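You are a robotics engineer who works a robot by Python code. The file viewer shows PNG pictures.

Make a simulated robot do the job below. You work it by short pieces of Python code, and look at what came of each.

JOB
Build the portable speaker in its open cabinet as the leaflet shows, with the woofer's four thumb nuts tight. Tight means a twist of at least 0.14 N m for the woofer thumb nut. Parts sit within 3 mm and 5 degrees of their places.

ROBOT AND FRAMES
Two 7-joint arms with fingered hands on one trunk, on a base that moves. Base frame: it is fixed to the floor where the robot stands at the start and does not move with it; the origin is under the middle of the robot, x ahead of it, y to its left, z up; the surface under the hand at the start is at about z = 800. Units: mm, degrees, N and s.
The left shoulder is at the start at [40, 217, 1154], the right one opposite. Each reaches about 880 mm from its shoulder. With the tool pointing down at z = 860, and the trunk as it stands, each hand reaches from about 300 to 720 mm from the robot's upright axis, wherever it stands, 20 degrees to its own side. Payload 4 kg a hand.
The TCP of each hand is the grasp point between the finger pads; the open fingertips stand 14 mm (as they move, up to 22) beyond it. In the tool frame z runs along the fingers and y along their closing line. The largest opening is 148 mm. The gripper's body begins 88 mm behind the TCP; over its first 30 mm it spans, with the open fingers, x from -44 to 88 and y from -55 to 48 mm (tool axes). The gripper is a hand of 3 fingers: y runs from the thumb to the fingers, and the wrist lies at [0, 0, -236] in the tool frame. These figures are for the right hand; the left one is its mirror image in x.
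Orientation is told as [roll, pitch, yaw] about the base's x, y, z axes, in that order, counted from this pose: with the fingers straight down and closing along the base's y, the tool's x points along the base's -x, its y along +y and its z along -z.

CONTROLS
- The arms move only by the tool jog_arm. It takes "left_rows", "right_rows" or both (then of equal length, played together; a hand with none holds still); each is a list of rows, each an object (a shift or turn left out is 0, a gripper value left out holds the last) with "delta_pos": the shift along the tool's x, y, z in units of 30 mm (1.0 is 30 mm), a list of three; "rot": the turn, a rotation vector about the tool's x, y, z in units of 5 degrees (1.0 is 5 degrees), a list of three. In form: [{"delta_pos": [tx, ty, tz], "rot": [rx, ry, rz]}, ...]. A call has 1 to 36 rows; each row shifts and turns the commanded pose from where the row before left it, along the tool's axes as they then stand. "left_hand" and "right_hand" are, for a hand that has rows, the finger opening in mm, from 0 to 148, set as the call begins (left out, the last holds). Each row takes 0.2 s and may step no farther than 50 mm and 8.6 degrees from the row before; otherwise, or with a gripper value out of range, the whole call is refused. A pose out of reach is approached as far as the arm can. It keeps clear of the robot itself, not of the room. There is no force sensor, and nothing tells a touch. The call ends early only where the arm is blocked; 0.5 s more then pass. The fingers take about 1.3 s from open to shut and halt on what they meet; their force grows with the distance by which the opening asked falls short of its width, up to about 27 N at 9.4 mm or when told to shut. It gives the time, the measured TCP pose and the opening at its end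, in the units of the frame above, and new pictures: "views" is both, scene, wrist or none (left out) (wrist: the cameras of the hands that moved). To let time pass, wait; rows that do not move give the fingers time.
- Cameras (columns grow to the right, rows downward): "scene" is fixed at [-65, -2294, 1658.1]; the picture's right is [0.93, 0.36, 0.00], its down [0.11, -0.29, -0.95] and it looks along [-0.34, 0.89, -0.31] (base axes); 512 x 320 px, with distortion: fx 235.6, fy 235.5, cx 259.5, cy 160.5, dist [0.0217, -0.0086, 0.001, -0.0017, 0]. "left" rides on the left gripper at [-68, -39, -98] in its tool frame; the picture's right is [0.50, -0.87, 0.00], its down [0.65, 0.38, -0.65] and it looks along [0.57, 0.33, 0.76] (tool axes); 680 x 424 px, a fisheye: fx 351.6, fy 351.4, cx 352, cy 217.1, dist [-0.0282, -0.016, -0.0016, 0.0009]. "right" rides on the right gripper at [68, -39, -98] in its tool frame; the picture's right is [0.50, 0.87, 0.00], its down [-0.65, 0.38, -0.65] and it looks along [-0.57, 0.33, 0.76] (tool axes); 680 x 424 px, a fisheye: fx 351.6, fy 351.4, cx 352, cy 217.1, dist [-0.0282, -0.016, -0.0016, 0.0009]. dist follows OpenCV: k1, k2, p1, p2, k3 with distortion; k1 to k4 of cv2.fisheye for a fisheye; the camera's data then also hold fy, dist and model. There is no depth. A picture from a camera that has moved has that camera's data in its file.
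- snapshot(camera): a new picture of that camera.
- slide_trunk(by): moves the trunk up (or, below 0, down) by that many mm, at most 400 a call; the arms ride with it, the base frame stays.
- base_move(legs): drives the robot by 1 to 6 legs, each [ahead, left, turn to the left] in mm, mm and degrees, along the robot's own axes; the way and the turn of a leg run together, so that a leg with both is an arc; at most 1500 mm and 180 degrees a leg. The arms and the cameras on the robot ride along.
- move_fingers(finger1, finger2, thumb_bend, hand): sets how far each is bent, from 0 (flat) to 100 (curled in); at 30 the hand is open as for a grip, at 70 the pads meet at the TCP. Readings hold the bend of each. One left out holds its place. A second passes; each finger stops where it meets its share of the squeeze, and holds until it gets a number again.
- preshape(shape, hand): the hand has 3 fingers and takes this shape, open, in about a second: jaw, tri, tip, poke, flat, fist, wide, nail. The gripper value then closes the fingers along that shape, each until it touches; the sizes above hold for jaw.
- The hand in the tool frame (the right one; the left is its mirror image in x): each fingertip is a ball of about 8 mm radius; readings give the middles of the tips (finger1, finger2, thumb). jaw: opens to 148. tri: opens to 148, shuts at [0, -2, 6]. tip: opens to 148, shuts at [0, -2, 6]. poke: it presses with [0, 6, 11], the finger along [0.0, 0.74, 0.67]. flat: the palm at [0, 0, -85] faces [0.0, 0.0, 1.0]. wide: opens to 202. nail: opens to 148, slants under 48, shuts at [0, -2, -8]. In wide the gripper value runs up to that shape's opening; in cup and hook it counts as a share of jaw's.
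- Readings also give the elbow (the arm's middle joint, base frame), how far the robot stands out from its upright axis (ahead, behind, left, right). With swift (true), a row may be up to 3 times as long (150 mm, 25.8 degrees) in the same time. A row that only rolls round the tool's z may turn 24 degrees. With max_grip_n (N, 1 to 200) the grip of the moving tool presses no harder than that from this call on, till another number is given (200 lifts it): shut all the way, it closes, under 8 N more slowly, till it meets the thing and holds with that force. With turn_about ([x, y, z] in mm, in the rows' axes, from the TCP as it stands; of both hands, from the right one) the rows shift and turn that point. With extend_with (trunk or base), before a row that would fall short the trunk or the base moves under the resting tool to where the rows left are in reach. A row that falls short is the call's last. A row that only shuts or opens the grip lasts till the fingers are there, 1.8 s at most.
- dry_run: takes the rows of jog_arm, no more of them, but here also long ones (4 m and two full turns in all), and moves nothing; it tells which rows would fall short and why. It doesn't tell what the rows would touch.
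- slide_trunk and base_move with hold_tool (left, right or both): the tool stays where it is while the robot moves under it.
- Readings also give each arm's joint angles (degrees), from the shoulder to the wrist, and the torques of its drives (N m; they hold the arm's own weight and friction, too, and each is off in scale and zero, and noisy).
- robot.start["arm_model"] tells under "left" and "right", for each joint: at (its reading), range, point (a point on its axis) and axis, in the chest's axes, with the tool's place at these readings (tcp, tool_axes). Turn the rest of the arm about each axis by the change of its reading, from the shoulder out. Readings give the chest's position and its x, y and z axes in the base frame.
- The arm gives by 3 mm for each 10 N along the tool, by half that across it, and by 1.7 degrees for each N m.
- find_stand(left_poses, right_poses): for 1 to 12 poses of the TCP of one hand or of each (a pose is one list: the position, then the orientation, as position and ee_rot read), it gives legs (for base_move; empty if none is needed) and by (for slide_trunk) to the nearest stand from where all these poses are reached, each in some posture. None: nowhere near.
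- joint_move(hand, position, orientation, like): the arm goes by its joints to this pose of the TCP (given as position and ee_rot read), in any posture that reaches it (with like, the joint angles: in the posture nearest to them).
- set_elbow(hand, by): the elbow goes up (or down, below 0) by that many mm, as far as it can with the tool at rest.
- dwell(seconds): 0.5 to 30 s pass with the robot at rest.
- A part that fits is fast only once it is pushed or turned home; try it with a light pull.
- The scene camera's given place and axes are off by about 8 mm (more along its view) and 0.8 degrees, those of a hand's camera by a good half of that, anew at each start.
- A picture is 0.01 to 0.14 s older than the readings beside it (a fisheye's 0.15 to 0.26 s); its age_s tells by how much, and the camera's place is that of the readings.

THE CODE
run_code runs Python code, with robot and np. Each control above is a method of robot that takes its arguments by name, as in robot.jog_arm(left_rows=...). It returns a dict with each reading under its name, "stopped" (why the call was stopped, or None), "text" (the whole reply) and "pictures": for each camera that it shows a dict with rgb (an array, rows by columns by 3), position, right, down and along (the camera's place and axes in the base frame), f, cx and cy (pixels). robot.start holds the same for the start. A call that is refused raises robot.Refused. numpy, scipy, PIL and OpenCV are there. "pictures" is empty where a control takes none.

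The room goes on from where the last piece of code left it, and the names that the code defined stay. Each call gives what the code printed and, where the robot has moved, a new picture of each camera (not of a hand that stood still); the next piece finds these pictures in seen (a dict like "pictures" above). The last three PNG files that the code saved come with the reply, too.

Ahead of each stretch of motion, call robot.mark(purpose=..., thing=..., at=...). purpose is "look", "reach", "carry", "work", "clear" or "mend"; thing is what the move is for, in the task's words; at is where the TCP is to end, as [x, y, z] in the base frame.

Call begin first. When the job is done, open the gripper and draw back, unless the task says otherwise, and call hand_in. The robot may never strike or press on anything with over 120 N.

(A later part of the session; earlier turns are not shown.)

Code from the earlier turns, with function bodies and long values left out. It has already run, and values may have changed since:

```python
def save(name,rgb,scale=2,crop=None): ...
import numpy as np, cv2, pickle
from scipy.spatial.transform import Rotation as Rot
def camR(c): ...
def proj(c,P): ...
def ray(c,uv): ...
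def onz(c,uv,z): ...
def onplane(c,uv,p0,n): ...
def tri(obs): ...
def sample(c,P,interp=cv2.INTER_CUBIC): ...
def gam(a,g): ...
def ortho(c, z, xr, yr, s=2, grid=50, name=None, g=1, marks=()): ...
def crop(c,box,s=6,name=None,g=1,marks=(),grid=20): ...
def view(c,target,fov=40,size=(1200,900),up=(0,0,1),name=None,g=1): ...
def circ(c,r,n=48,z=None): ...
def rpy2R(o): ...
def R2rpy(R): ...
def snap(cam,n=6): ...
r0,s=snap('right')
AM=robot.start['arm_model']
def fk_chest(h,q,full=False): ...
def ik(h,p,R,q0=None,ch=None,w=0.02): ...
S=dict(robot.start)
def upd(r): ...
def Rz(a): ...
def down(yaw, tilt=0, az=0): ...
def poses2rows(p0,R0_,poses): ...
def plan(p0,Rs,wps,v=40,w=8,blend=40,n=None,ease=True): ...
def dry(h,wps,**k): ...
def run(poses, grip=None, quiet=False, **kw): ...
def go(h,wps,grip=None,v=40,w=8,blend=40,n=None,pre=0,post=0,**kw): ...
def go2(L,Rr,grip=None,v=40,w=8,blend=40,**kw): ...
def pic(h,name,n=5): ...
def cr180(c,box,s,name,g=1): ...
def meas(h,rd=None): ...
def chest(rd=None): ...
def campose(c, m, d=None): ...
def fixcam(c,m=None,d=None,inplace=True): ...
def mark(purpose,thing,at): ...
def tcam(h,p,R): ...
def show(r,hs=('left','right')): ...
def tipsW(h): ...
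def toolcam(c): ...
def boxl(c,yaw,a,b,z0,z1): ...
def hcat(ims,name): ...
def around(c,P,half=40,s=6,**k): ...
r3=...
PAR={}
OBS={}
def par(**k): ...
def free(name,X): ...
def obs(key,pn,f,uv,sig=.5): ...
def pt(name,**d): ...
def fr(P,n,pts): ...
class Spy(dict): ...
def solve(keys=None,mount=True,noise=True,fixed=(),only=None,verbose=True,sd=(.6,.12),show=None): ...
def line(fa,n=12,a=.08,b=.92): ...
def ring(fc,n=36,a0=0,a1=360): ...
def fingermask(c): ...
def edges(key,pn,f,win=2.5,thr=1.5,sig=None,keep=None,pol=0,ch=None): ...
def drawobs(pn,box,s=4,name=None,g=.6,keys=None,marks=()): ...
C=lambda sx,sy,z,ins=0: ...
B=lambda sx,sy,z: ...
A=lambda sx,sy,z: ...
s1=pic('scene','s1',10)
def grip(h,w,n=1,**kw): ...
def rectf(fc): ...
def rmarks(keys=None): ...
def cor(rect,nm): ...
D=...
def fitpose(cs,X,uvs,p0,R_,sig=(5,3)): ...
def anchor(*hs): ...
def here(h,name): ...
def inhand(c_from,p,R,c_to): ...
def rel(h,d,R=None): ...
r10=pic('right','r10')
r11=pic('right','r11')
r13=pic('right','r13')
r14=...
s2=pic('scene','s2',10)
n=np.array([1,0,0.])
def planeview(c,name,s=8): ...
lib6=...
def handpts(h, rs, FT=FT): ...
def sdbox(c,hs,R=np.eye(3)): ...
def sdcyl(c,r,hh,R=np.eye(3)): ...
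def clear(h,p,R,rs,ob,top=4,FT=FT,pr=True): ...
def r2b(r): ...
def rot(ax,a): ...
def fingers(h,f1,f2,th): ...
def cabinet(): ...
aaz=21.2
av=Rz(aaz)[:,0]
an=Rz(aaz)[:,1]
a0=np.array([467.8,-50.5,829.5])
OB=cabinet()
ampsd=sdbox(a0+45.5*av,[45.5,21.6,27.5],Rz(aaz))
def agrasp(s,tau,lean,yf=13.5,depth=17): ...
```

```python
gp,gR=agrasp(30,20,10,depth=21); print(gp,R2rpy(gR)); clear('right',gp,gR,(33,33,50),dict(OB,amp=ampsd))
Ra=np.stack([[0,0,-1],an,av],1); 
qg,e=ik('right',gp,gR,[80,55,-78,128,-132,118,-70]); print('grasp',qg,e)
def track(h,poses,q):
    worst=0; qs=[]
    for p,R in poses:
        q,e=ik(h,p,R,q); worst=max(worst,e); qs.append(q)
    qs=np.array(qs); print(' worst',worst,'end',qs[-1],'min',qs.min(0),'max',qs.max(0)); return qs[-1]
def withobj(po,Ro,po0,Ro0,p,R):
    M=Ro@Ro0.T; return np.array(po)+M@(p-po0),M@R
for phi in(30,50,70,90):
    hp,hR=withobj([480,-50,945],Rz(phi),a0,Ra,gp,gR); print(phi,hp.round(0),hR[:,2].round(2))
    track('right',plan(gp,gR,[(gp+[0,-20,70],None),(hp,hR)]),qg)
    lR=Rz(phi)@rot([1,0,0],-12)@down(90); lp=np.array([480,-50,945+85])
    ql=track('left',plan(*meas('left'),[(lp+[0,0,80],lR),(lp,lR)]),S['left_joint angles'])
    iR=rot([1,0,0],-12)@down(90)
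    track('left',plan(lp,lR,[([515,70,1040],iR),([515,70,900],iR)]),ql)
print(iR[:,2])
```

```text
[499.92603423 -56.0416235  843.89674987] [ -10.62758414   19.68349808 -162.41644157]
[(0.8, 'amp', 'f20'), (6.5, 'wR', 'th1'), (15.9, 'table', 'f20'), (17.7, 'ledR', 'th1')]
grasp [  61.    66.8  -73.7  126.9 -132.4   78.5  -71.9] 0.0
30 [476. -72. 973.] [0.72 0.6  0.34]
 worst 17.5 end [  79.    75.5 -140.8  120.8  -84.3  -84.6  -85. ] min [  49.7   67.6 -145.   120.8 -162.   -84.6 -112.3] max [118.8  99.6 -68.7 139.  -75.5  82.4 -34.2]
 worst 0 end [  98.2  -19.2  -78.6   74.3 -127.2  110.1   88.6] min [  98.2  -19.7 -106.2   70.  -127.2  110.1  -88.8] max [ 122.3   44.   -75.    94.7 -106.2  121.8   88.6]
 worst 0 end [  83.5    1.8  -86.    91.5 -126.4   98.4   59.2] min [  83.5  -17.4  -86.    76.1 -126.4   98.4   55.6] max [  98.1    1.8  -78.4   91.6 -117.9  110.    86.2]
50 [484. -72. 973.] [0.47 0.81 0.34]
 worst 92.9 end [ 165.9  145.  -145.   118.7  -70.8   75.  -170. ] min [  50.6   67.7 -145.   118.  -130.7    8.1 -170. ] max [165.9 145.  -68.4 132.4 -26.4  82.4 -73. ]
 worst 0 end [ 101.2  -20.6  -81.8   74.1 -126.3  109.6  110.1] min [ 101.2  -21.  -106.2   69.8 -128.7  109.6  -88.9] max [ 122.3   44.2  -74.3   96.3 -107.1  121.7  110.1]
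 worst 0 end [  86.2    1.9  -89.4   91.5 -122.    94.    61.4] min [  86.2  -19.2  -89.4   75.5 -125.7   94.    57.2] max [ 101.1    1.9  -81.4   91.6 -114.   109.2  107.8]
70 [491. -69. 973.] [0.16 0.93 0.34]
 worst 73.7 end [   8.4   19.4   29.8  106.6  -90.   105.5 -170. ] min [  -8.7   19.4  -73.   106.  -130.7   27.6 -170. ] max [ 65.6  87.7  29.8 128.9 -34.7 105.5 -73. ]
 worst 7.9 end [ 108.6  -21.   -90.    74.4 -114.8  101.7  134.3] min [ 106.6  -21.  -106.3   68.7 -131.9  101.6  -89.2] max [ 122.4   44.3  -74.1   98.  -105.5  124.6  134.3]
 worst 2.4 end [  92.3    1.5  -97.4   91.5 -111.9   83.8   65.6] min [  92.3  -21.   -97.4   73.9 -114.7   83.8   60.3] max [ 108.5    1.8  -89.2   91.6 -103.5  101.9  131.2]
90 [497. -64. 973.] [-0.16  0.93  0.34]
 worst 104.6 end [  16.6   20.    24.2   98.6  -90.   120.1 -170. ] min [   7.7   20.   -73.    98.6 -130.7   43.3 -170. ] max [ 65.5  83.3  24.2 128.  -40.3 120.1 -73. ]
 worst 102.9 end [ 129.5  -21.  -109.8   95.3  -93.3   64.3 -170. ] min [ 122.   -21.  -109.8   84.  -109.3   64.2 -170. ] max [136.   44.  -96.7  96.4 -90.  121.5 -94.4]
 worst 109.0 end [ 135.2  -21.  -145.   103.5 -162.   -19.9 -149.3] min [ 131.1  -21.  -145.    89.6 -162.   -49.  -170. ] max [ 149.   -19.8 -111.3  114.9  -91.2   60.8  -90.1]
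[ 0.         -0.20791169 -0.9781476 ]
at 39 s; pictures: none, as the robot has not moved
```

```python
def track(h,poses,q,pr=True):
    worst=0; qs=[]
    for p,R in poses:
        q,e=ik(h,p,R,q); worst=max(worst,e); qs.append(q)
    qs=np.array(qs); rg=np.array(AM[h]['range']); mg=min((qs-rg[:,0]).min(),(rg[:,1]-qs).min())
    if pr: print('  ',h,'worst',worst,'margin',round(mg),'end',qs[-1],'min|j6|',np.abs(qs[:,5]).min())
    return qs[-1]
LrelR=rot([1,0,0],-12)@down(90); Lrelp=np.array([-12,6,85.])
for az,el,pos in((60,45,[470,-20,990]),(80,45,[470,0,1000]),(70,55,[470,0,1000]),(90,40,[470,0,1000]),(90,55,[470,0,1000]),(100,50,[470,20,1020])):
    Ro=Rz(az)@rot([0,1,0],90-el); print(az,el,pos)
    hp,hR=withobj(pos,Ro,a0,Ra,gp,gR)
    track('right',plan(gp,gR,[(gp+[0,-20,70],None),(hp,hR)]),qg)
    lR=Ro@LrelR; lp=np.array(pos)+Ro@Lrelp
    ql=track('left',plan(*meas('left'),[(lp-80*lR[:,2],lR),(lp,lR)]),S['left_joint angles'])
    track('left',plan(lp,lR,[([515,70,1040],LrelR),([515,70,900],LrelR)]),ql)
```

```text
60 45 [470, -20, 990]
   right worst 0 margin 14 end [  53.9   82.6  -57.9  123.7  -58.2   43.9 -149.6] min|j6| 43.7
   left worst 0 margin 31 end [  84.8   10.5  -70.2   97.8 -100.7   76.8  128.7] min|j6| 76.8
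   left worst 0 margin 24 end [  92.3    1.5  -97.3   91.5 -112.    83.9   65.5] min|j6| 77.9
80 45 [470, 0, 1000]
   right worst 0 margin 6 end [  57.5   69.5  -53.6  111.3  -62.5   72.2 -166. ] min|j6| 62.9
   left worst 0 margin 3 end [  89.2   16.3  -73.6  116.8 -118.    71.5  168.6] min|j6| 71.5
   left worst 0 margin 7 end [  94.4    1.2 -100.1   91.5 -108.6   80.4   66.7] min|j6| 71.5
70 55 [470, 0, 1000]
   right worst 0 margin 2 end [  40.    75.5  -43.4  116.9  -48.5   54.2 -170. ] min|j6| 45.8
   left worst 0 margin 26 end [  90.6    8.6  -69.4  105.3 -114.4   87.3  146.1] min|j6| 87.3
   left worst 0 margin 25 end [  90.8    1.7  -95.4   91.5 -114.3   86.2   64.7] min|j6| 86.2
90 40 [470, 0, 1000]
   right worst 0 margin 2 end [  57.6   60.8  -46.5  105.4  -75.6   92.5 -170. ] min|j6| 71.4
   left worst 0 margin 5 end [ 104.1   19.5  -93.4  126.3 -128.1   49.9 -153.5] min|j6| 49.4
   left worst 68.0 margin 2 end [ 135.2  -21.  -145.   103.5 -162.   -19.9 -149.3] min|j6| 12.4
90 55 [470, 0, 1000]
   right worst 16.3 margin 2 end [  32.9   43.9   -7.7  104.7  -90.   109.7 -170. ] min|j6| 61.7
   left worst 2.8 margin 2 end [ 125.9    7.5 -106.7  115.7  -98.6   42.1 -162.5] min|j6| 42.1
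   left worst 68.0 margin 2 end [ 135.2  -21.  -145.   103.5 -162.   -19.9 -149.3] min|j6| 10.8
100 50 [470, 20, 1020]
   right worst 24.1 margin 2 end [  45.1   43.   -19.3  103.1  -90.   114.1 -170. ] min|j6| 70.2
   left worst 0 margin 11 end [ 113.2   13.5  -89.6  124.9 -122.5   67.3 -150.8] min|j6| 67.3
   left worst 68.0 margin 2 end [ 135.2  -21.  -145.   103.5 -162.   -19.9 -149.3] min|j6| 10.2
at 39 s; pictures: none, as the robot has not moved
```

```python
anchor('right')
hv=gp-95*gR[:,2]
wp=[([500,0,1020],down(60)),([475,-60,990],rot(av,5)@rot(an,-10)@down(140)),(hv,gR)]
r=dry('right',wp+[(gp,gR)],w=8.4)
if 'every row' in r['text']:
    mark('mend','amp',gp)
    go('right',wp,grip=52,w=8.4)
    fingers('right',r2b(33),r2b(33),r2b(52))
    r15=pic('right','r15'); crop(r15,(150,0,560,320),4,name='a.png',g=.6)
    ortho(r15,857,(400,700),(-200,30),4,grid=20,g=.7,name='b.png')
```

```text
31 rows: every row is in reach
right fingertips at the last pose, as now bent (base frame): [[512.0, 29.0, 839.0], [503.0, 24.0, 835.0], [504.0, 32.0, 839.0]]
right [477.1 -84.5 931.8] [ -10.9   19.8 -162.4] err [ 1.8 -2.3 -0. ] [ 0.3 -0.   0.1] w 51.0 bend [56.0, 56.0, 56.0] tips [[30.3, 17.3, 5.6], [-29.3, 17.5, 6.6], [0.1, -34.4, 6.5]] 
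  q [99.0, 75.8, -101.1, 132.5, -115.4, 76.1, -73.5] tq [7.05, -1.74, 5.94, 1.0, -0.09, -0.41, -0.01]
clock 45.9 chest [  80.8  198.2 1153.6]
right [477.7 -84.3 930.6] [ -10.9   19.6 -162.3] err [ 2.5 -2.  -1.2] [0.2 0.2 0.2] w 60.5 bend [56.0, 56.0, 46.0] tips [[30.3, 17.3, 5.6], [-29.3, 17.5, 6.6], [0.6, -51.5, 6.7]] 
  q [99.0, 75.5, -101.2, 132.5, -115.5, 75.9, -73.1] tq [5.64, -2.43, 6.03, 0.59, -0.2, -0.4, -0.04]
clock 47.4 chest [  80.7  198.2 1153.6]
at 47 s; pictures: scene, right, a.png, b.png
```

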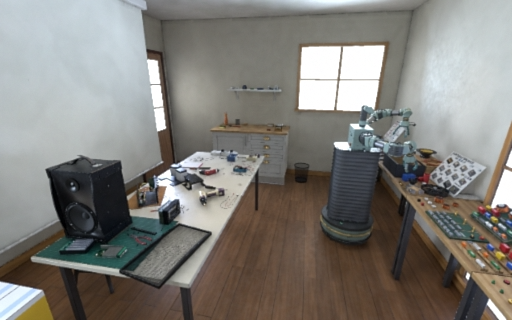

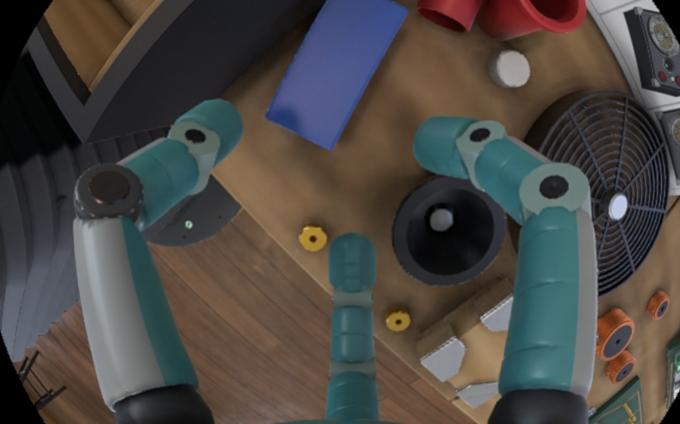

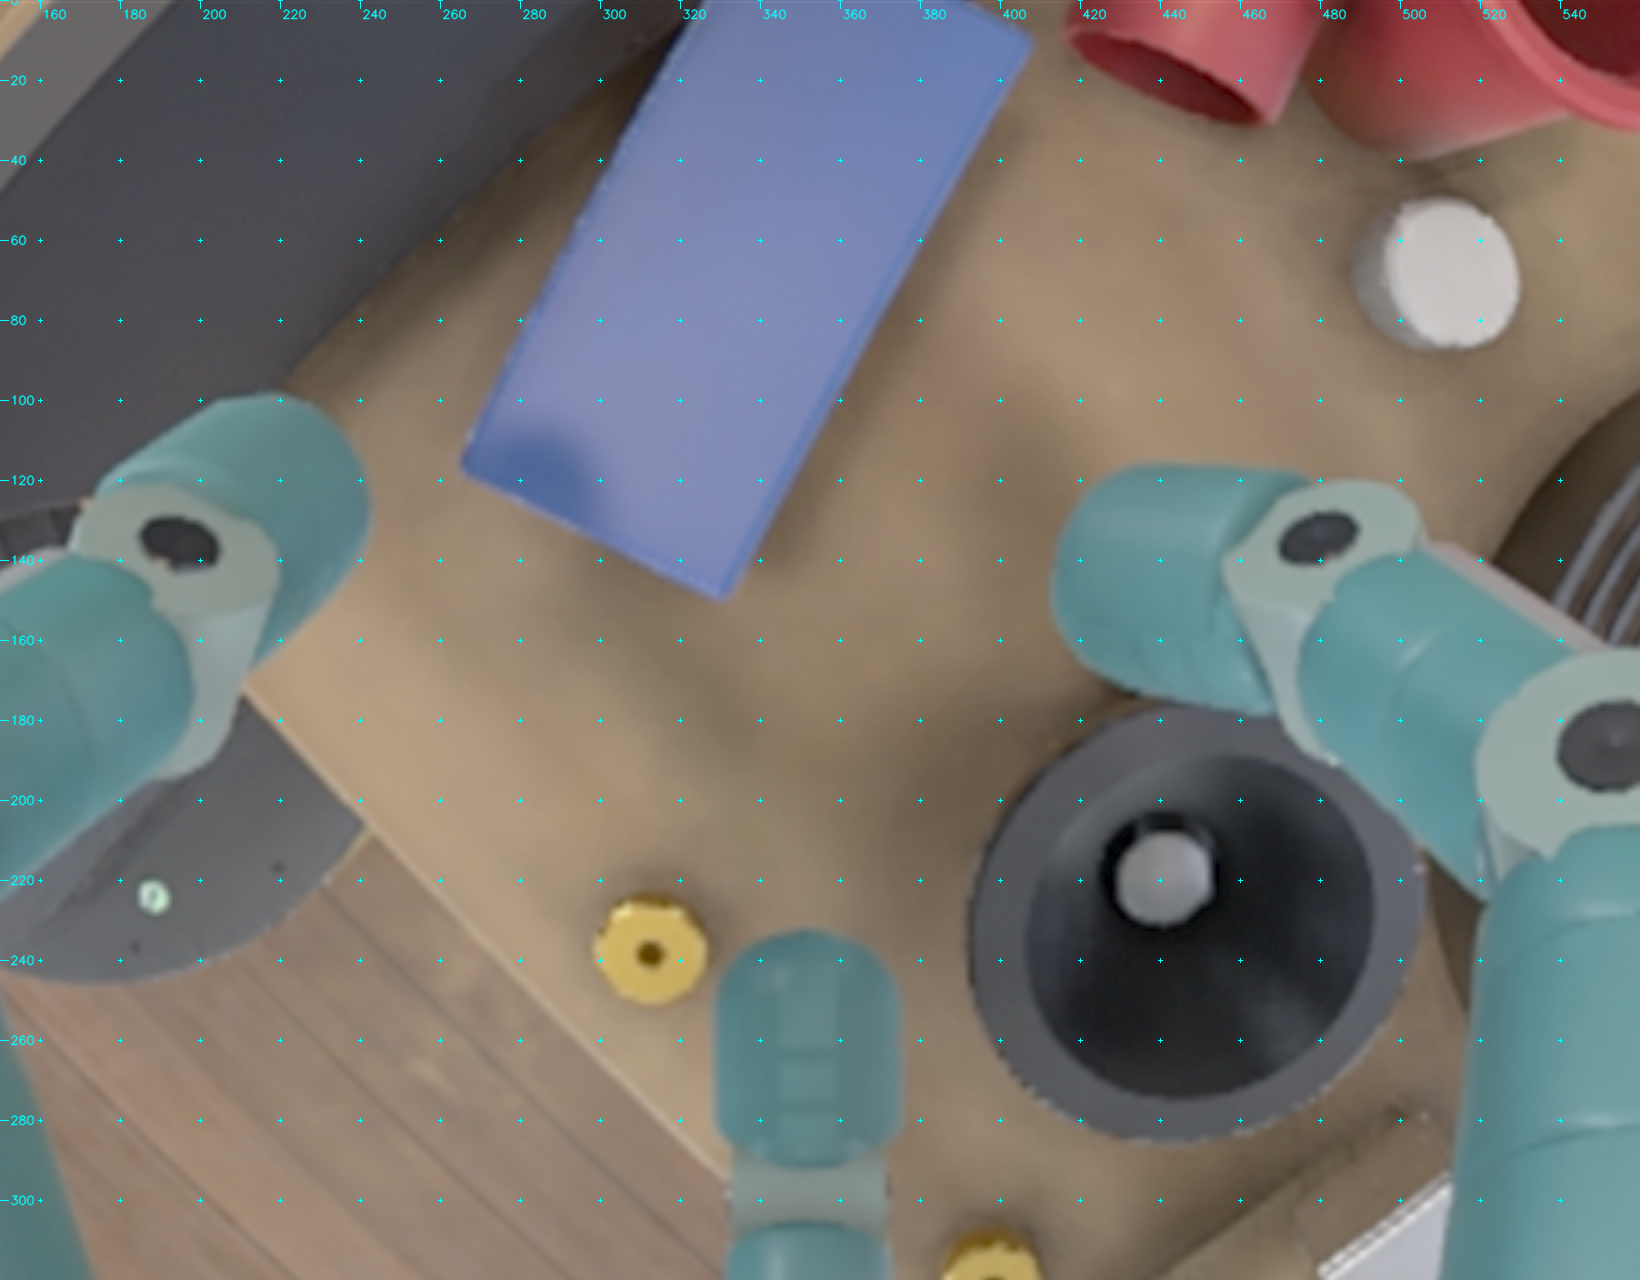

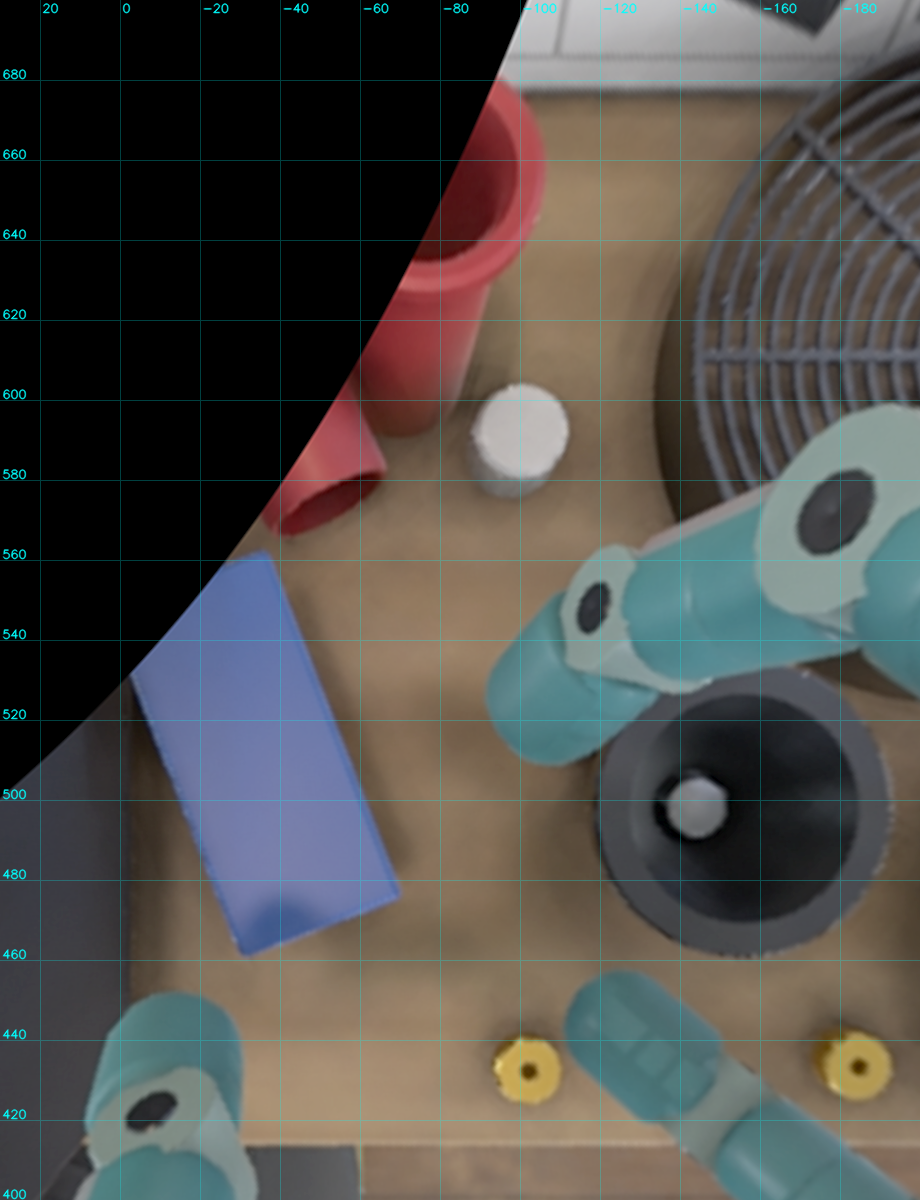

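```python
f1=lambda n:(lambda P:np.array([[P[n+'.x'],P[n+'.y'],P[n+'.z']]]))
obs('nut1','r15',f1('nut1'),[312.5,238.5]); obs('knob','r15',f1('knob'),[513,68]); obs('knob','r14',f1('knob'),[175.5,114.3])
solve(show=lambda n:n[:3] in('nut','kno'))
X=onz(r15,[[264.8,117],[331,150.5],[408.5,10]],857); print(X)
aaz=np.degrees(np.arctan2(*(X[2]-X[1])[1::-1])); av=Rz(aaz)[:,0]; an=Rz(aaz)[:,1]; a0=(X[0]+X[1])/2-[0,0,27.5]; Ra=np.stack([[0,0,-1],an,av],1)
ampsd=sdbox(a0+45.5*av,[45.5,21.6,27.5],Rz(aaz))
gp,gR=agrasp(31,20,10,depth=21); print(aaz,gp)
for d in(40,20,10,0): clear('right',gp-d*gR[:,2],gR,(35,35,51.5),dict(OB,amp=ampsd))
anchor('right')
go('right',[(gp-55*gR[:,2],gR),(gp,gR)],v=18,blend=15)
r16=pic('right','r16'); crop(r16,(150,0,560,320),4,name='a.png',g=.6);
```

```text
knob.x=610.3(0.5) knob.y=-112.2(0.4) knob.z=816.5(1.2) nut1.x=415.2(0.5) nut1.y=-115.0(0.5) nut1.z=813.1(1.6) nut2.x=414.4(0.7) nut2.y=-164.8(0.8) nut2.z=812.4(2.1) nut3.x=416.3(0.6) nut3.y=-217.1(0.7) nut3.z=812.8(1.3) nut4.x=690.0(0.7) nut4.y=157.8(3.6) nut4.z=810.9(2.4)
left [-1.18  2.48  3.61  0.08  0.04  0.26] [1.17 1.19 1.03 0.14 0.15 0.12]
right [ 1.03  3.64 -1.07 -0.06 -0.35  0.38] [0.44 0.8  0.91 0.08 0.09 0.08]
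r10 [-0.06  0.51 -0.08  0.08 -0.01 -0.  ]; r11 [-0.1  -0.71  0.35 -0.05 -0.05  0.01]; r14 [-0.75 -0.07 -0.3  -0.09  0.1   0.04]; r15 [-0.33 -0.81 -0.08 -0.06  0.04 -0.03]; r3 [ 0.69 -0.22 -0.65 -0.01 -0.03  0.04]; r4 [ 0.23  0.1   0.31 -0.08  0.   -0.11]; r6 [ 0.49 -0.1  -0.91 -0.07 -0.03 -0.06]; r7 [-0.07 -0.15  1.12 -0.02  0.   -0.02]; 
rms 0.44 bad: [(('cFRb', 'r0'), 0.9), (('cFRb', 'r3'), 1.0), (('cFLi', 'l0'), 0.8), (('boNR', 'r0'), 0.9), (('fl-11', 'r6'), 0.9), (('fl1-1', 'r6'), 1.2), (('bNR', 'r4'), 1.0), (('bNL', 'r4'), 0.8), (('bFRb', 'r4'), 2.0), (('diNR', 'r7'), 0.9), (('aoFR', 'r10'), 0.9), (('aoFL', 'r10'), 1.1), (('aiNL', 'r14'), 1.3)]
[[459.59142095 -32.86152926 857.        ]
 [474.44429605 -72.71458364 857.        ]
 [561.71530898 -38.93585788 857.        ]]
21.159203247941267 [500.0725198  -57.99159286 843.89674987]
[(12.3, 'amp', 'f20'), (19.3, 'wR', 'th1'), (25.7, 'tweeter', 'f20'), (31.3, 'ledR', 'th1')]
[(5.6, 'amp', 'th0'), (13.8, 'wR', 'th1'), (21.0, 'tweeter', 'f21'), (24.8, 'ledR', 'th1')]
[(3.3, 'amp', 'f20'), (11.0, 'wR', 'th1'), (19.4, 'tweeter', 'f21'), (22.0, 'ledR', 'th1')]
[(1.6, 'amp', 'f20'), (8.2, 'wR', 'th1'), (15.1, 'table', 'f20'), (18.6, 'tweeter', 'f21')]
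right [499.3 -57.7 845.1] [ -11.    19.6 -162.3] err [-0.8  0.3  1.2] [0.3 0.2 0.3] w 60.5 bend [56.0, 56.0, 46.0] tips [[30.3, 17.3, 5.6], [-29.3, 17.5, 6.6], [0.6, -51.5, 6.7]] 
  q [85.8, 68.0, -104.1, 127.7, -126.7, 64.5, -63.0] tq [7.63, 0.15, 5.77, 1.89, -0.19, -0.44, 0.02]
clock 49.5 chest [  81.   198.3 1153.6]
at 49 s; pictures: scene, right, a.png
```

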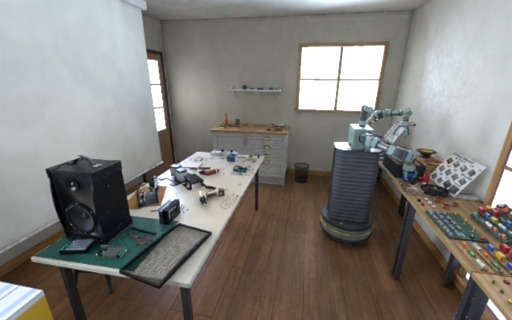

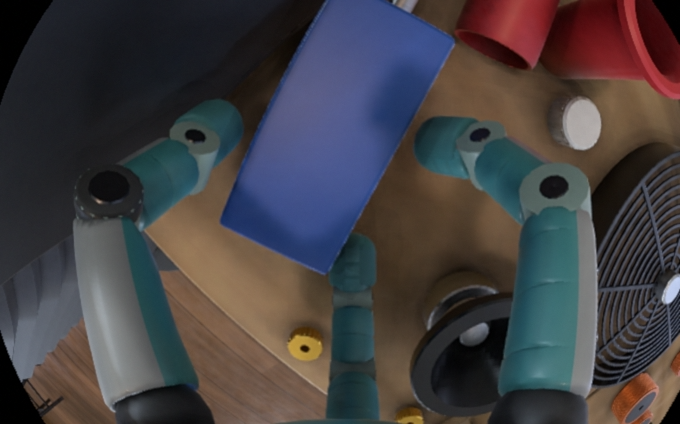

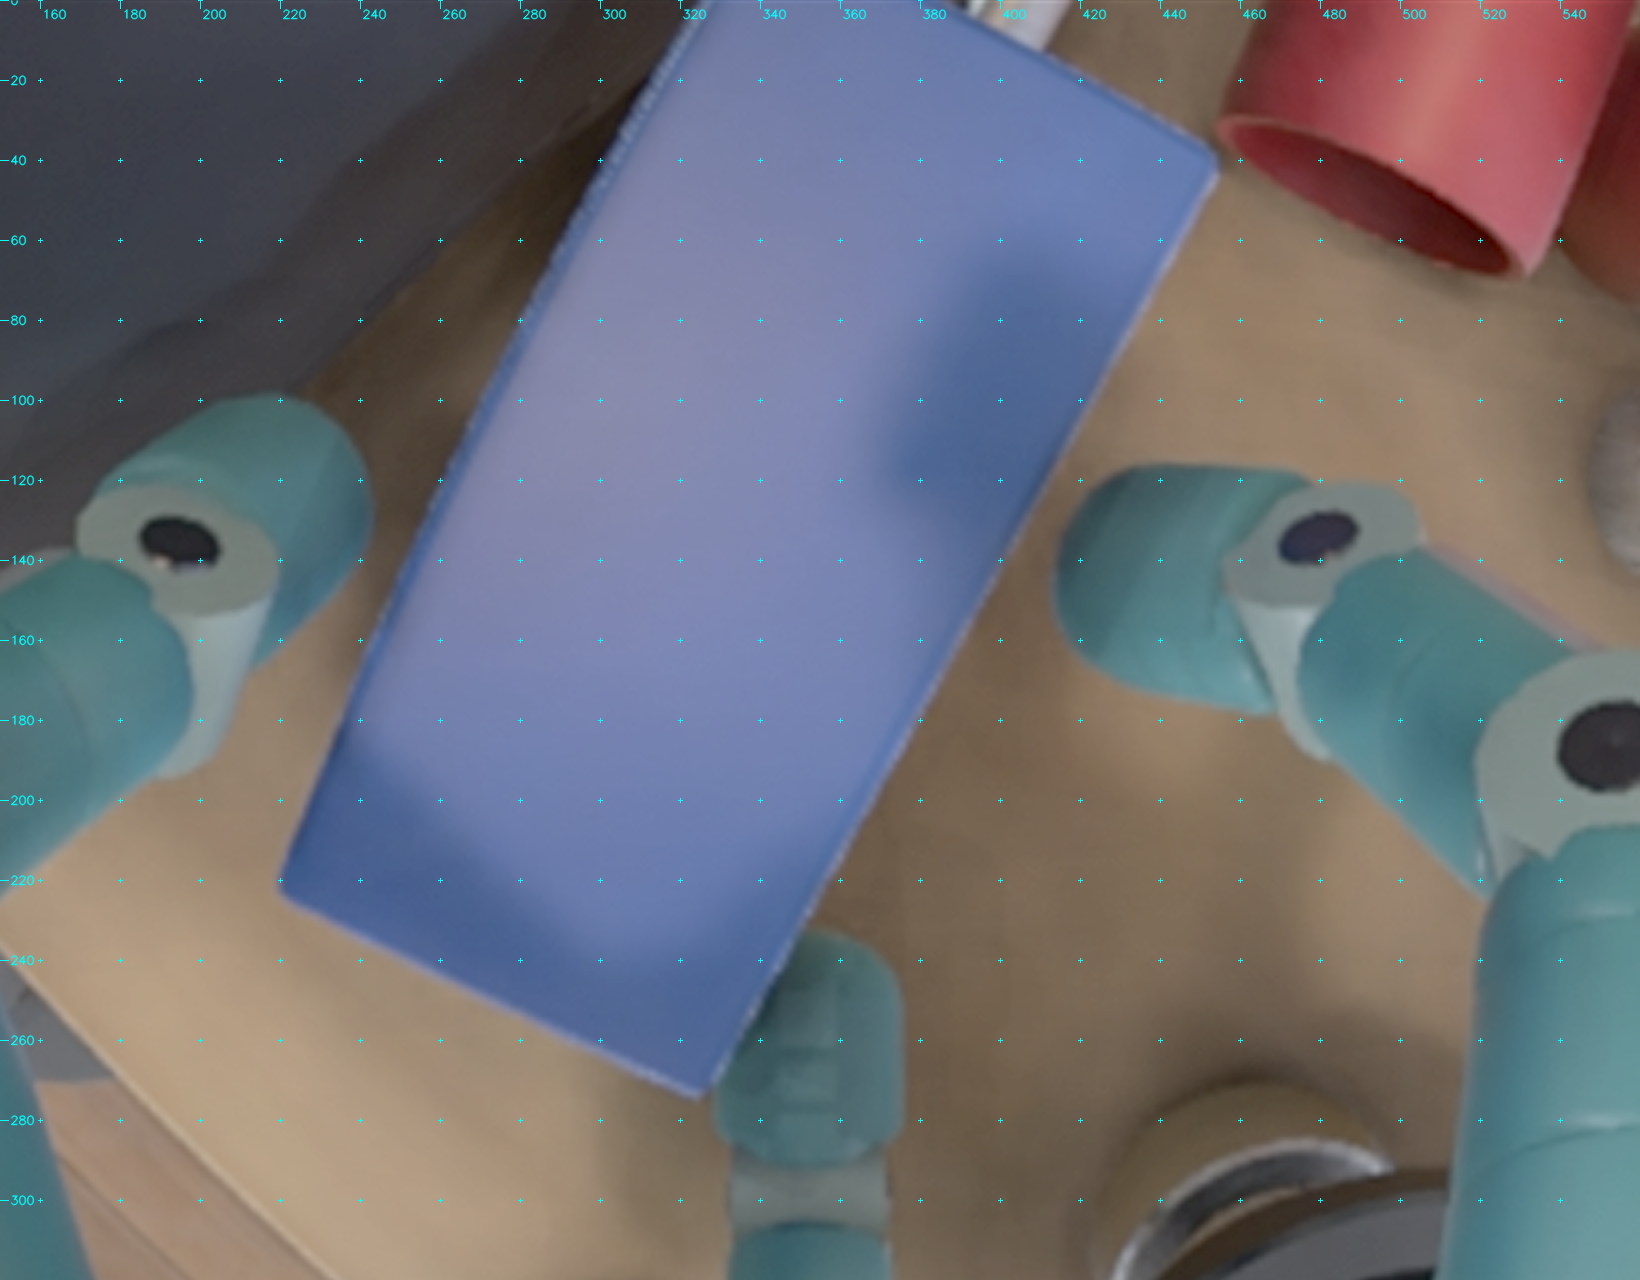

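```python
fingers('right',68,68,58)
r17=pic('right','r17'); crop(r17,(150,0,560,320),3.5,name='a.png',g=.6)
print(((tipsW('right')-a0)@Ra).round(1))
```

```text
right [498.1 -56.3 849. ] [ -10.3   19.9 -162.2] err [-2.   1.7  5.1] [-0.2 -0.3  0.1] w 43.2 bend [58.0, 57.0, 56.0] tips [[20.9, 18.0, 11.5], [-23.1, 19.1, 12.2], [-0.2, -36.1, 7.0]] 
  q [86.3, 67.7, -104.1, 128.1, -127.2, 65.4, -62.7] tq [5.24, 0.61, 3.3, 0.61, -0.29, 0.3, 0.08]
clock 50.5 chest [  79.7  198.3 1153.2]
[[-12.9 -31.5  51.4]
 [  2.9 -30.1  10.3]
 [-19.   22.3  29.8]]
at 51 s; pictures: scene, right, a.png
```

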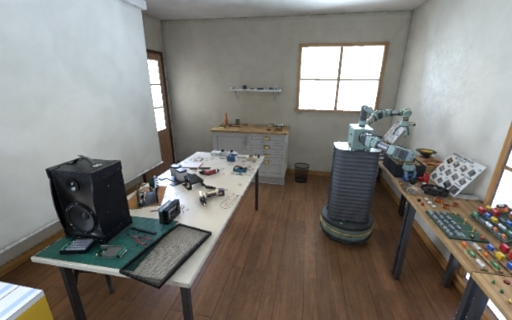

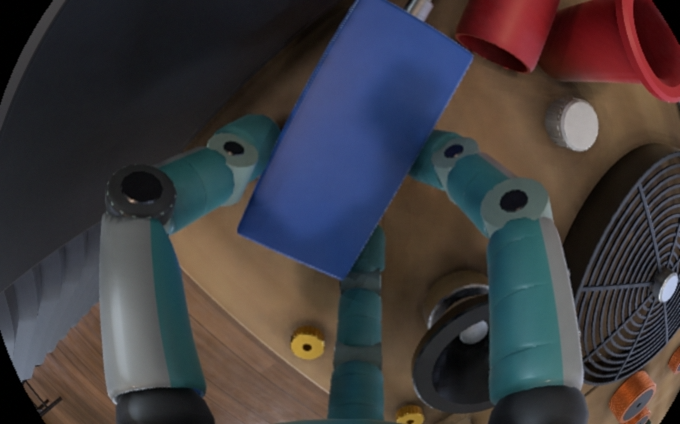

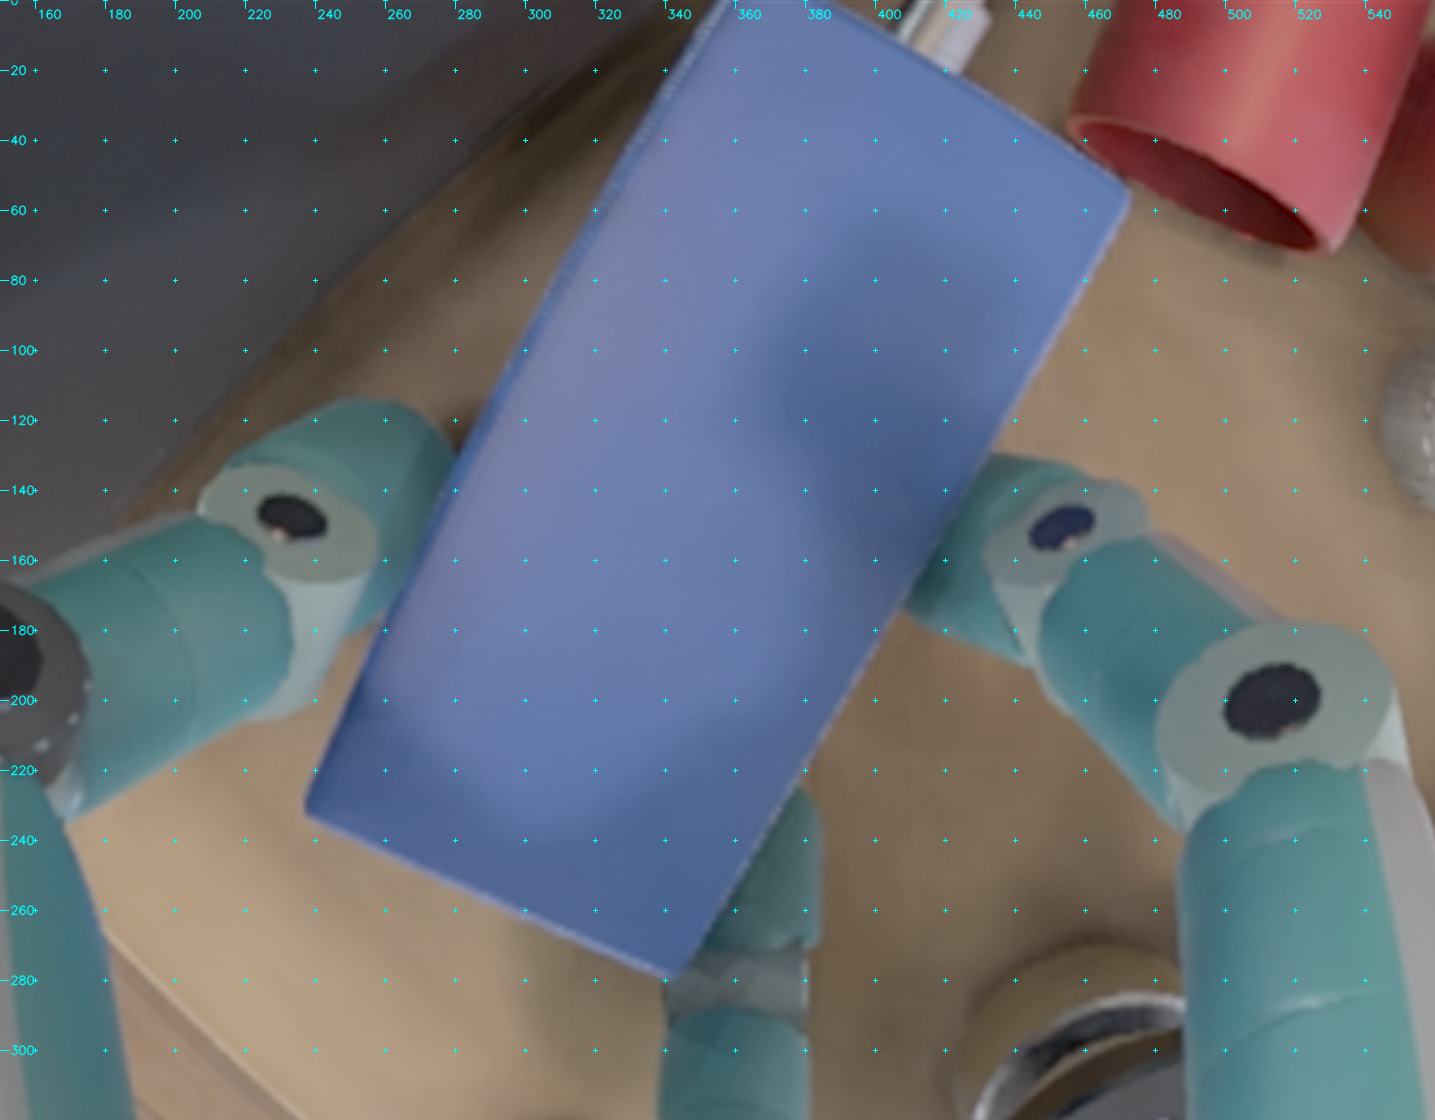

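```python
mark('mend','amp',[475,-20,1010])
run({'right':[rel('right',d) for d in([0,0,5],[-1,-2,12],[-2,-4,19],[-3,-6,25])]})
r18=pic('right','r18'); hcat([crop(r17,(200,0,520,320),2.8,g=.6),crop(r18,(200,0,520,320),2.8,g=.6)],'a.png')
```

```text
right [495.8 -62.4 868.4] [ -10.4   19.7 -162.2] err [-1.2  1.6 -0.5] [-0.2 -0.1  0.2] w 43.2 bend [58.0, 56.0, 56.0] tips [[19.9, 19.9, 11.0], [-25.6, 18.6, 11.0], [-0.7, -34.1, 6.0]] 
  q [88.9, 69.3, -102.9, 129.4, -124.5, 68.2, -65.0] tq [9.0, 0.25, 7.15, 1.6, -0.08, -0.47, -0.07]
clock 51.8 chest [  82.9  198.  1153.9]
at 52 s; pictures: scene, right, a.png
```

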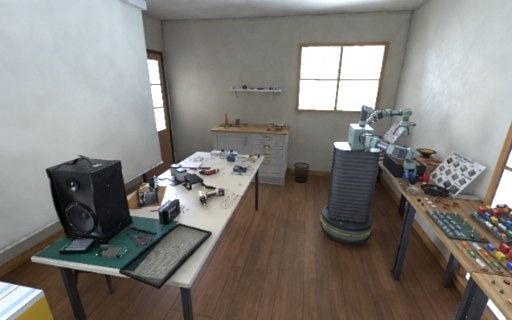

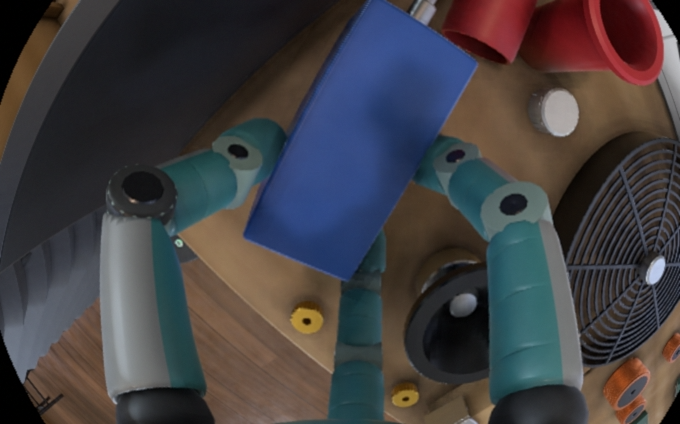

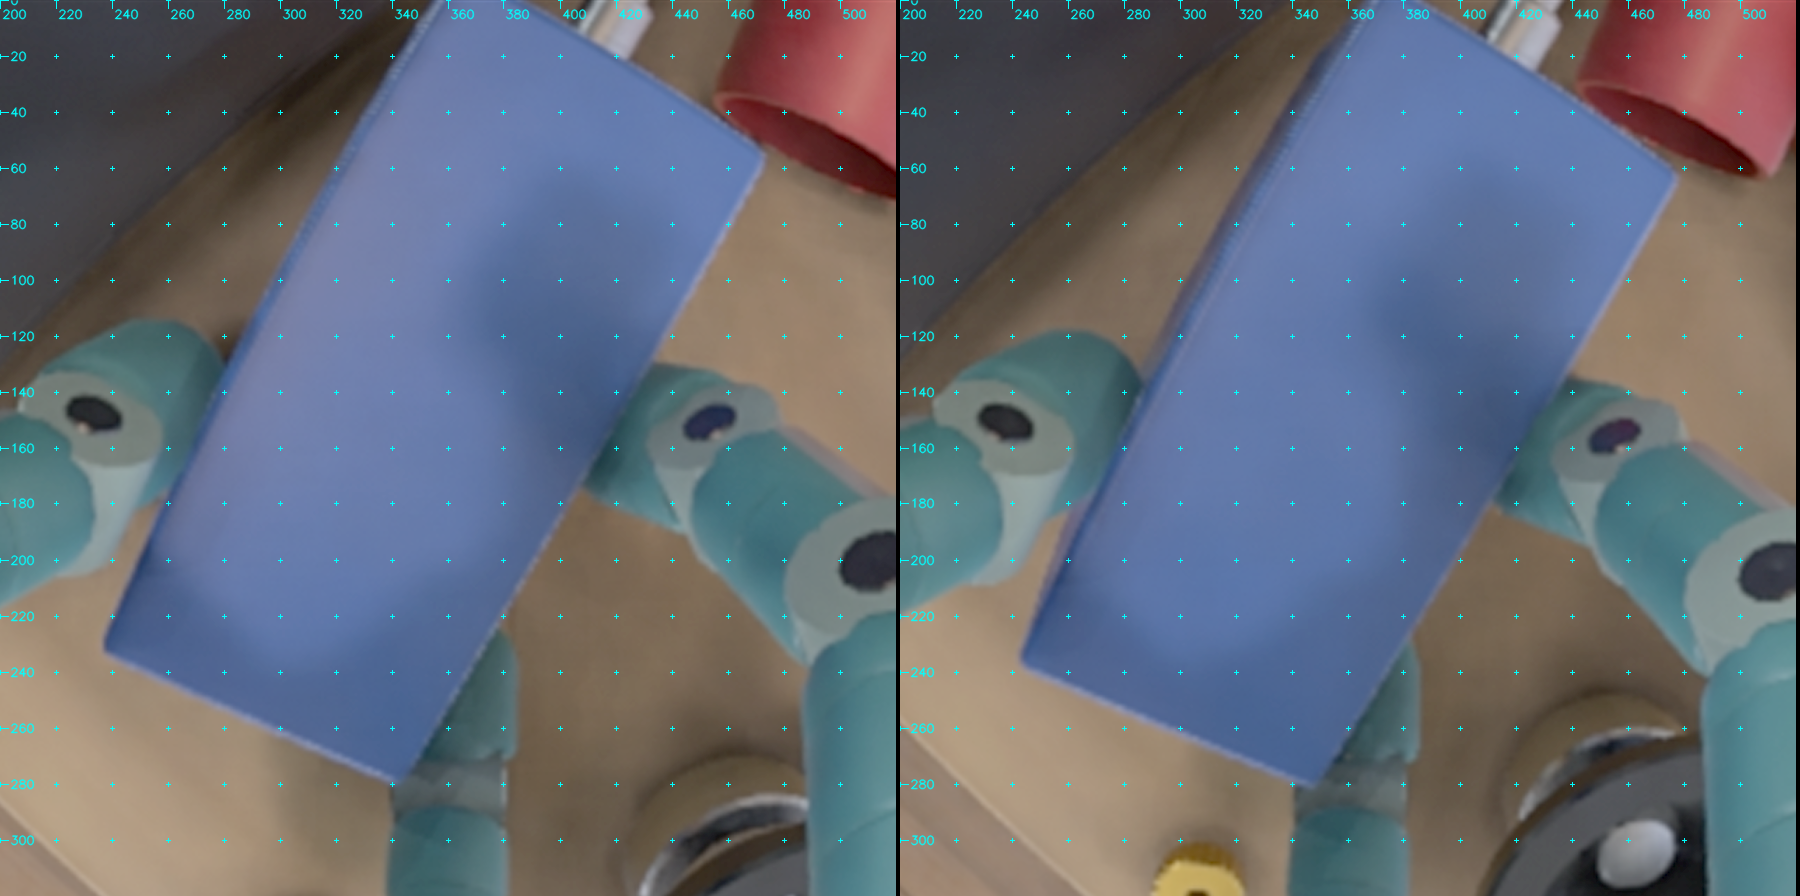

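```python
lib7=r'''
class Obj:
    def __init__(s,name,p,R,sig=(10,10)):
        s.n=name; s.R0=np.array(R,float)
        for k in [k for k in OBS if k[0].startswith(name+':')]: del OBS[k]
        par(**{name+'_'+a:(v,sig[0]) for a,v in zip('xyz',p)}); par(**{name+'_r'+a:(0,sig[1] if np.isscalar(sig[1]) else sig[1][i]) for i,a in enumerate('xyz')})
    def pose(s,P=None):
        P=PAR if P is None else P; n=s.n
        return np.array([P[n+'_x'],P[n+'_y'],P[n+'_z']]),Rot.from_rotvec(np.radians([P[n+'_rx'],P[n+'_ry'],P[n+'_rz']])).as_matrix()@s.R0
    def f(s,X):
        def g(P):
            p,R=s.pose(P); return p+np.atleast_2d(X(P) if callable(X) else np.array(X,float))@R.T
        return g
    def pts(s,pn,L,sig=.6):
        for i,(X,uv) in enumerate(L): obs(s.n+':p%d'%i,pn,s.f(X),uv,sig)
    def edge(s,key,pn,X,**k): return edges(s.n+':'+key,pn,s.f(X),**k)
    def fit(s,extra=(),verbose=False):
        solve(keys=lambda k:k[0].startswith(s.n+':'),mount=False,noise=False,only=lambda n:n.startswith(s.n+'_') or n in extra,verbose=verbose,show=lambda n:True)
        return s.pose()
def seg(a,b,n=14,e=.06): 
    t=np.linspace(e,1-e,n)[:,None]; return np.array(a,float)*(1-t)+np.array(b,float)*t
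def eul(R): return Rot.from_matrix(R).as_euler('xyz',degrees=True).round(2)
def tcpof(c):
    d=c.get('d',np.zeros(6)); return c['tcp'][0]+d[:3],Rot.from_rotvec(np.radians(d[3:])).as_matrix()@c['tcp'][1]
def totool(c,p,R):
    p0,Q=tcpof(c); return Q.T@(p-p0),Q.T@R
def fromtool(pose,rel): return pose[0]+pose[1]@rel[0],pose[1]@rel[1]
def handfor(po,Ro,rel):
    R=Ro@rel[1].T; return np.array(po,float)-R@rel[0],R
def boxe(hx,hy,z0,z1):
    k=[[1,1],[1,-1],[-1,-1],[-1,1],[1,1]]; o=[]
    for i in range(4):
        a=np.array(k[i])*[hx,hy]; b=np.array(k[i+1])*[hx,hy]
        o+=[seg([*a,z0],[*b,z0],10,0),seg([*a,z1],[*b,z1],10,0),seg([*a,z0],[*a,z1],10,0)]
    return o
'''
open('lib7.py','w').write(lib7); exec(lib7)
aW,aL,aH=27.6,21.8,90.8
o=Obj('amp18',a0+[-2,-5,20],Ra,(10,10))
o.pts('r18',[([-aW,aL,0],[242.5,237]),([-aW,-aL,0],[348.5,283]),([-aW,-aL,aH],[478,63]),([0,0,aH+17.5],[425,5])],1.)
o.fit(verbose=True)
for it in range(2):
    o.edge('e1','r18',seg([-aW,-aL,0],[-aW,-aL,aH]),thr=8); o.edge('e2','r18',seg([-aW,-aL,0],[-aW,aL,0]),thr=8); o.edge('e3','r18',seg([-aW,-aL,aH],[-aW,aL,aH]),thr=8)
    pa,Ra18=o.fit(verbose=it==1)
print(pa,eul(Ra.T@Ra18)); print(((tipsW('right')-pa)@Ra18).round(1))
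relA=totool(r18,pa,Ra18)
crop(r18,(200,0,520,320),4,name='a.png',g=.6,marks=[o.f(e)(PAR) for e in boxe(aW,aL,0,aH)]+[o.f(seg([0,0,aH],[0,0,aH+43],5,0))(PAR)]);
```

```text
amp18_rx=3.5(1.3) amp18_ry=0.0(1.6) amp18_rz=0.2(0.4) amp18_x=467.4(0.3) amp18_y=-66.5(0.8) amp18_z=849.9(1.2)

rms 0.98 bad: [(('amp18:p1', 'r18'), 1.5)]
amp18_rx=4.4(0.7) amp18_ry=-1.9(1.5) amp18_rz=-0.1(0.4) amp18_x=466.8(0.3) amp18_y=-66.1(0.7) amp18_z=847.2(1.4)

rms 0.95 bad: [(('amp18:p0', 'r18'), 1.1), (('amp18:p2', 'r18'), 2.7)]
[466.84261769 -66.07293913 847.23936377] [ 0.01 -3.39  3.37]
[[-12.8 -25.1  51.8]
 [ -0.  -22.2   8.2]
 [-17.7  28.8  30.8]]
at 52 s; pictures: a.png
```

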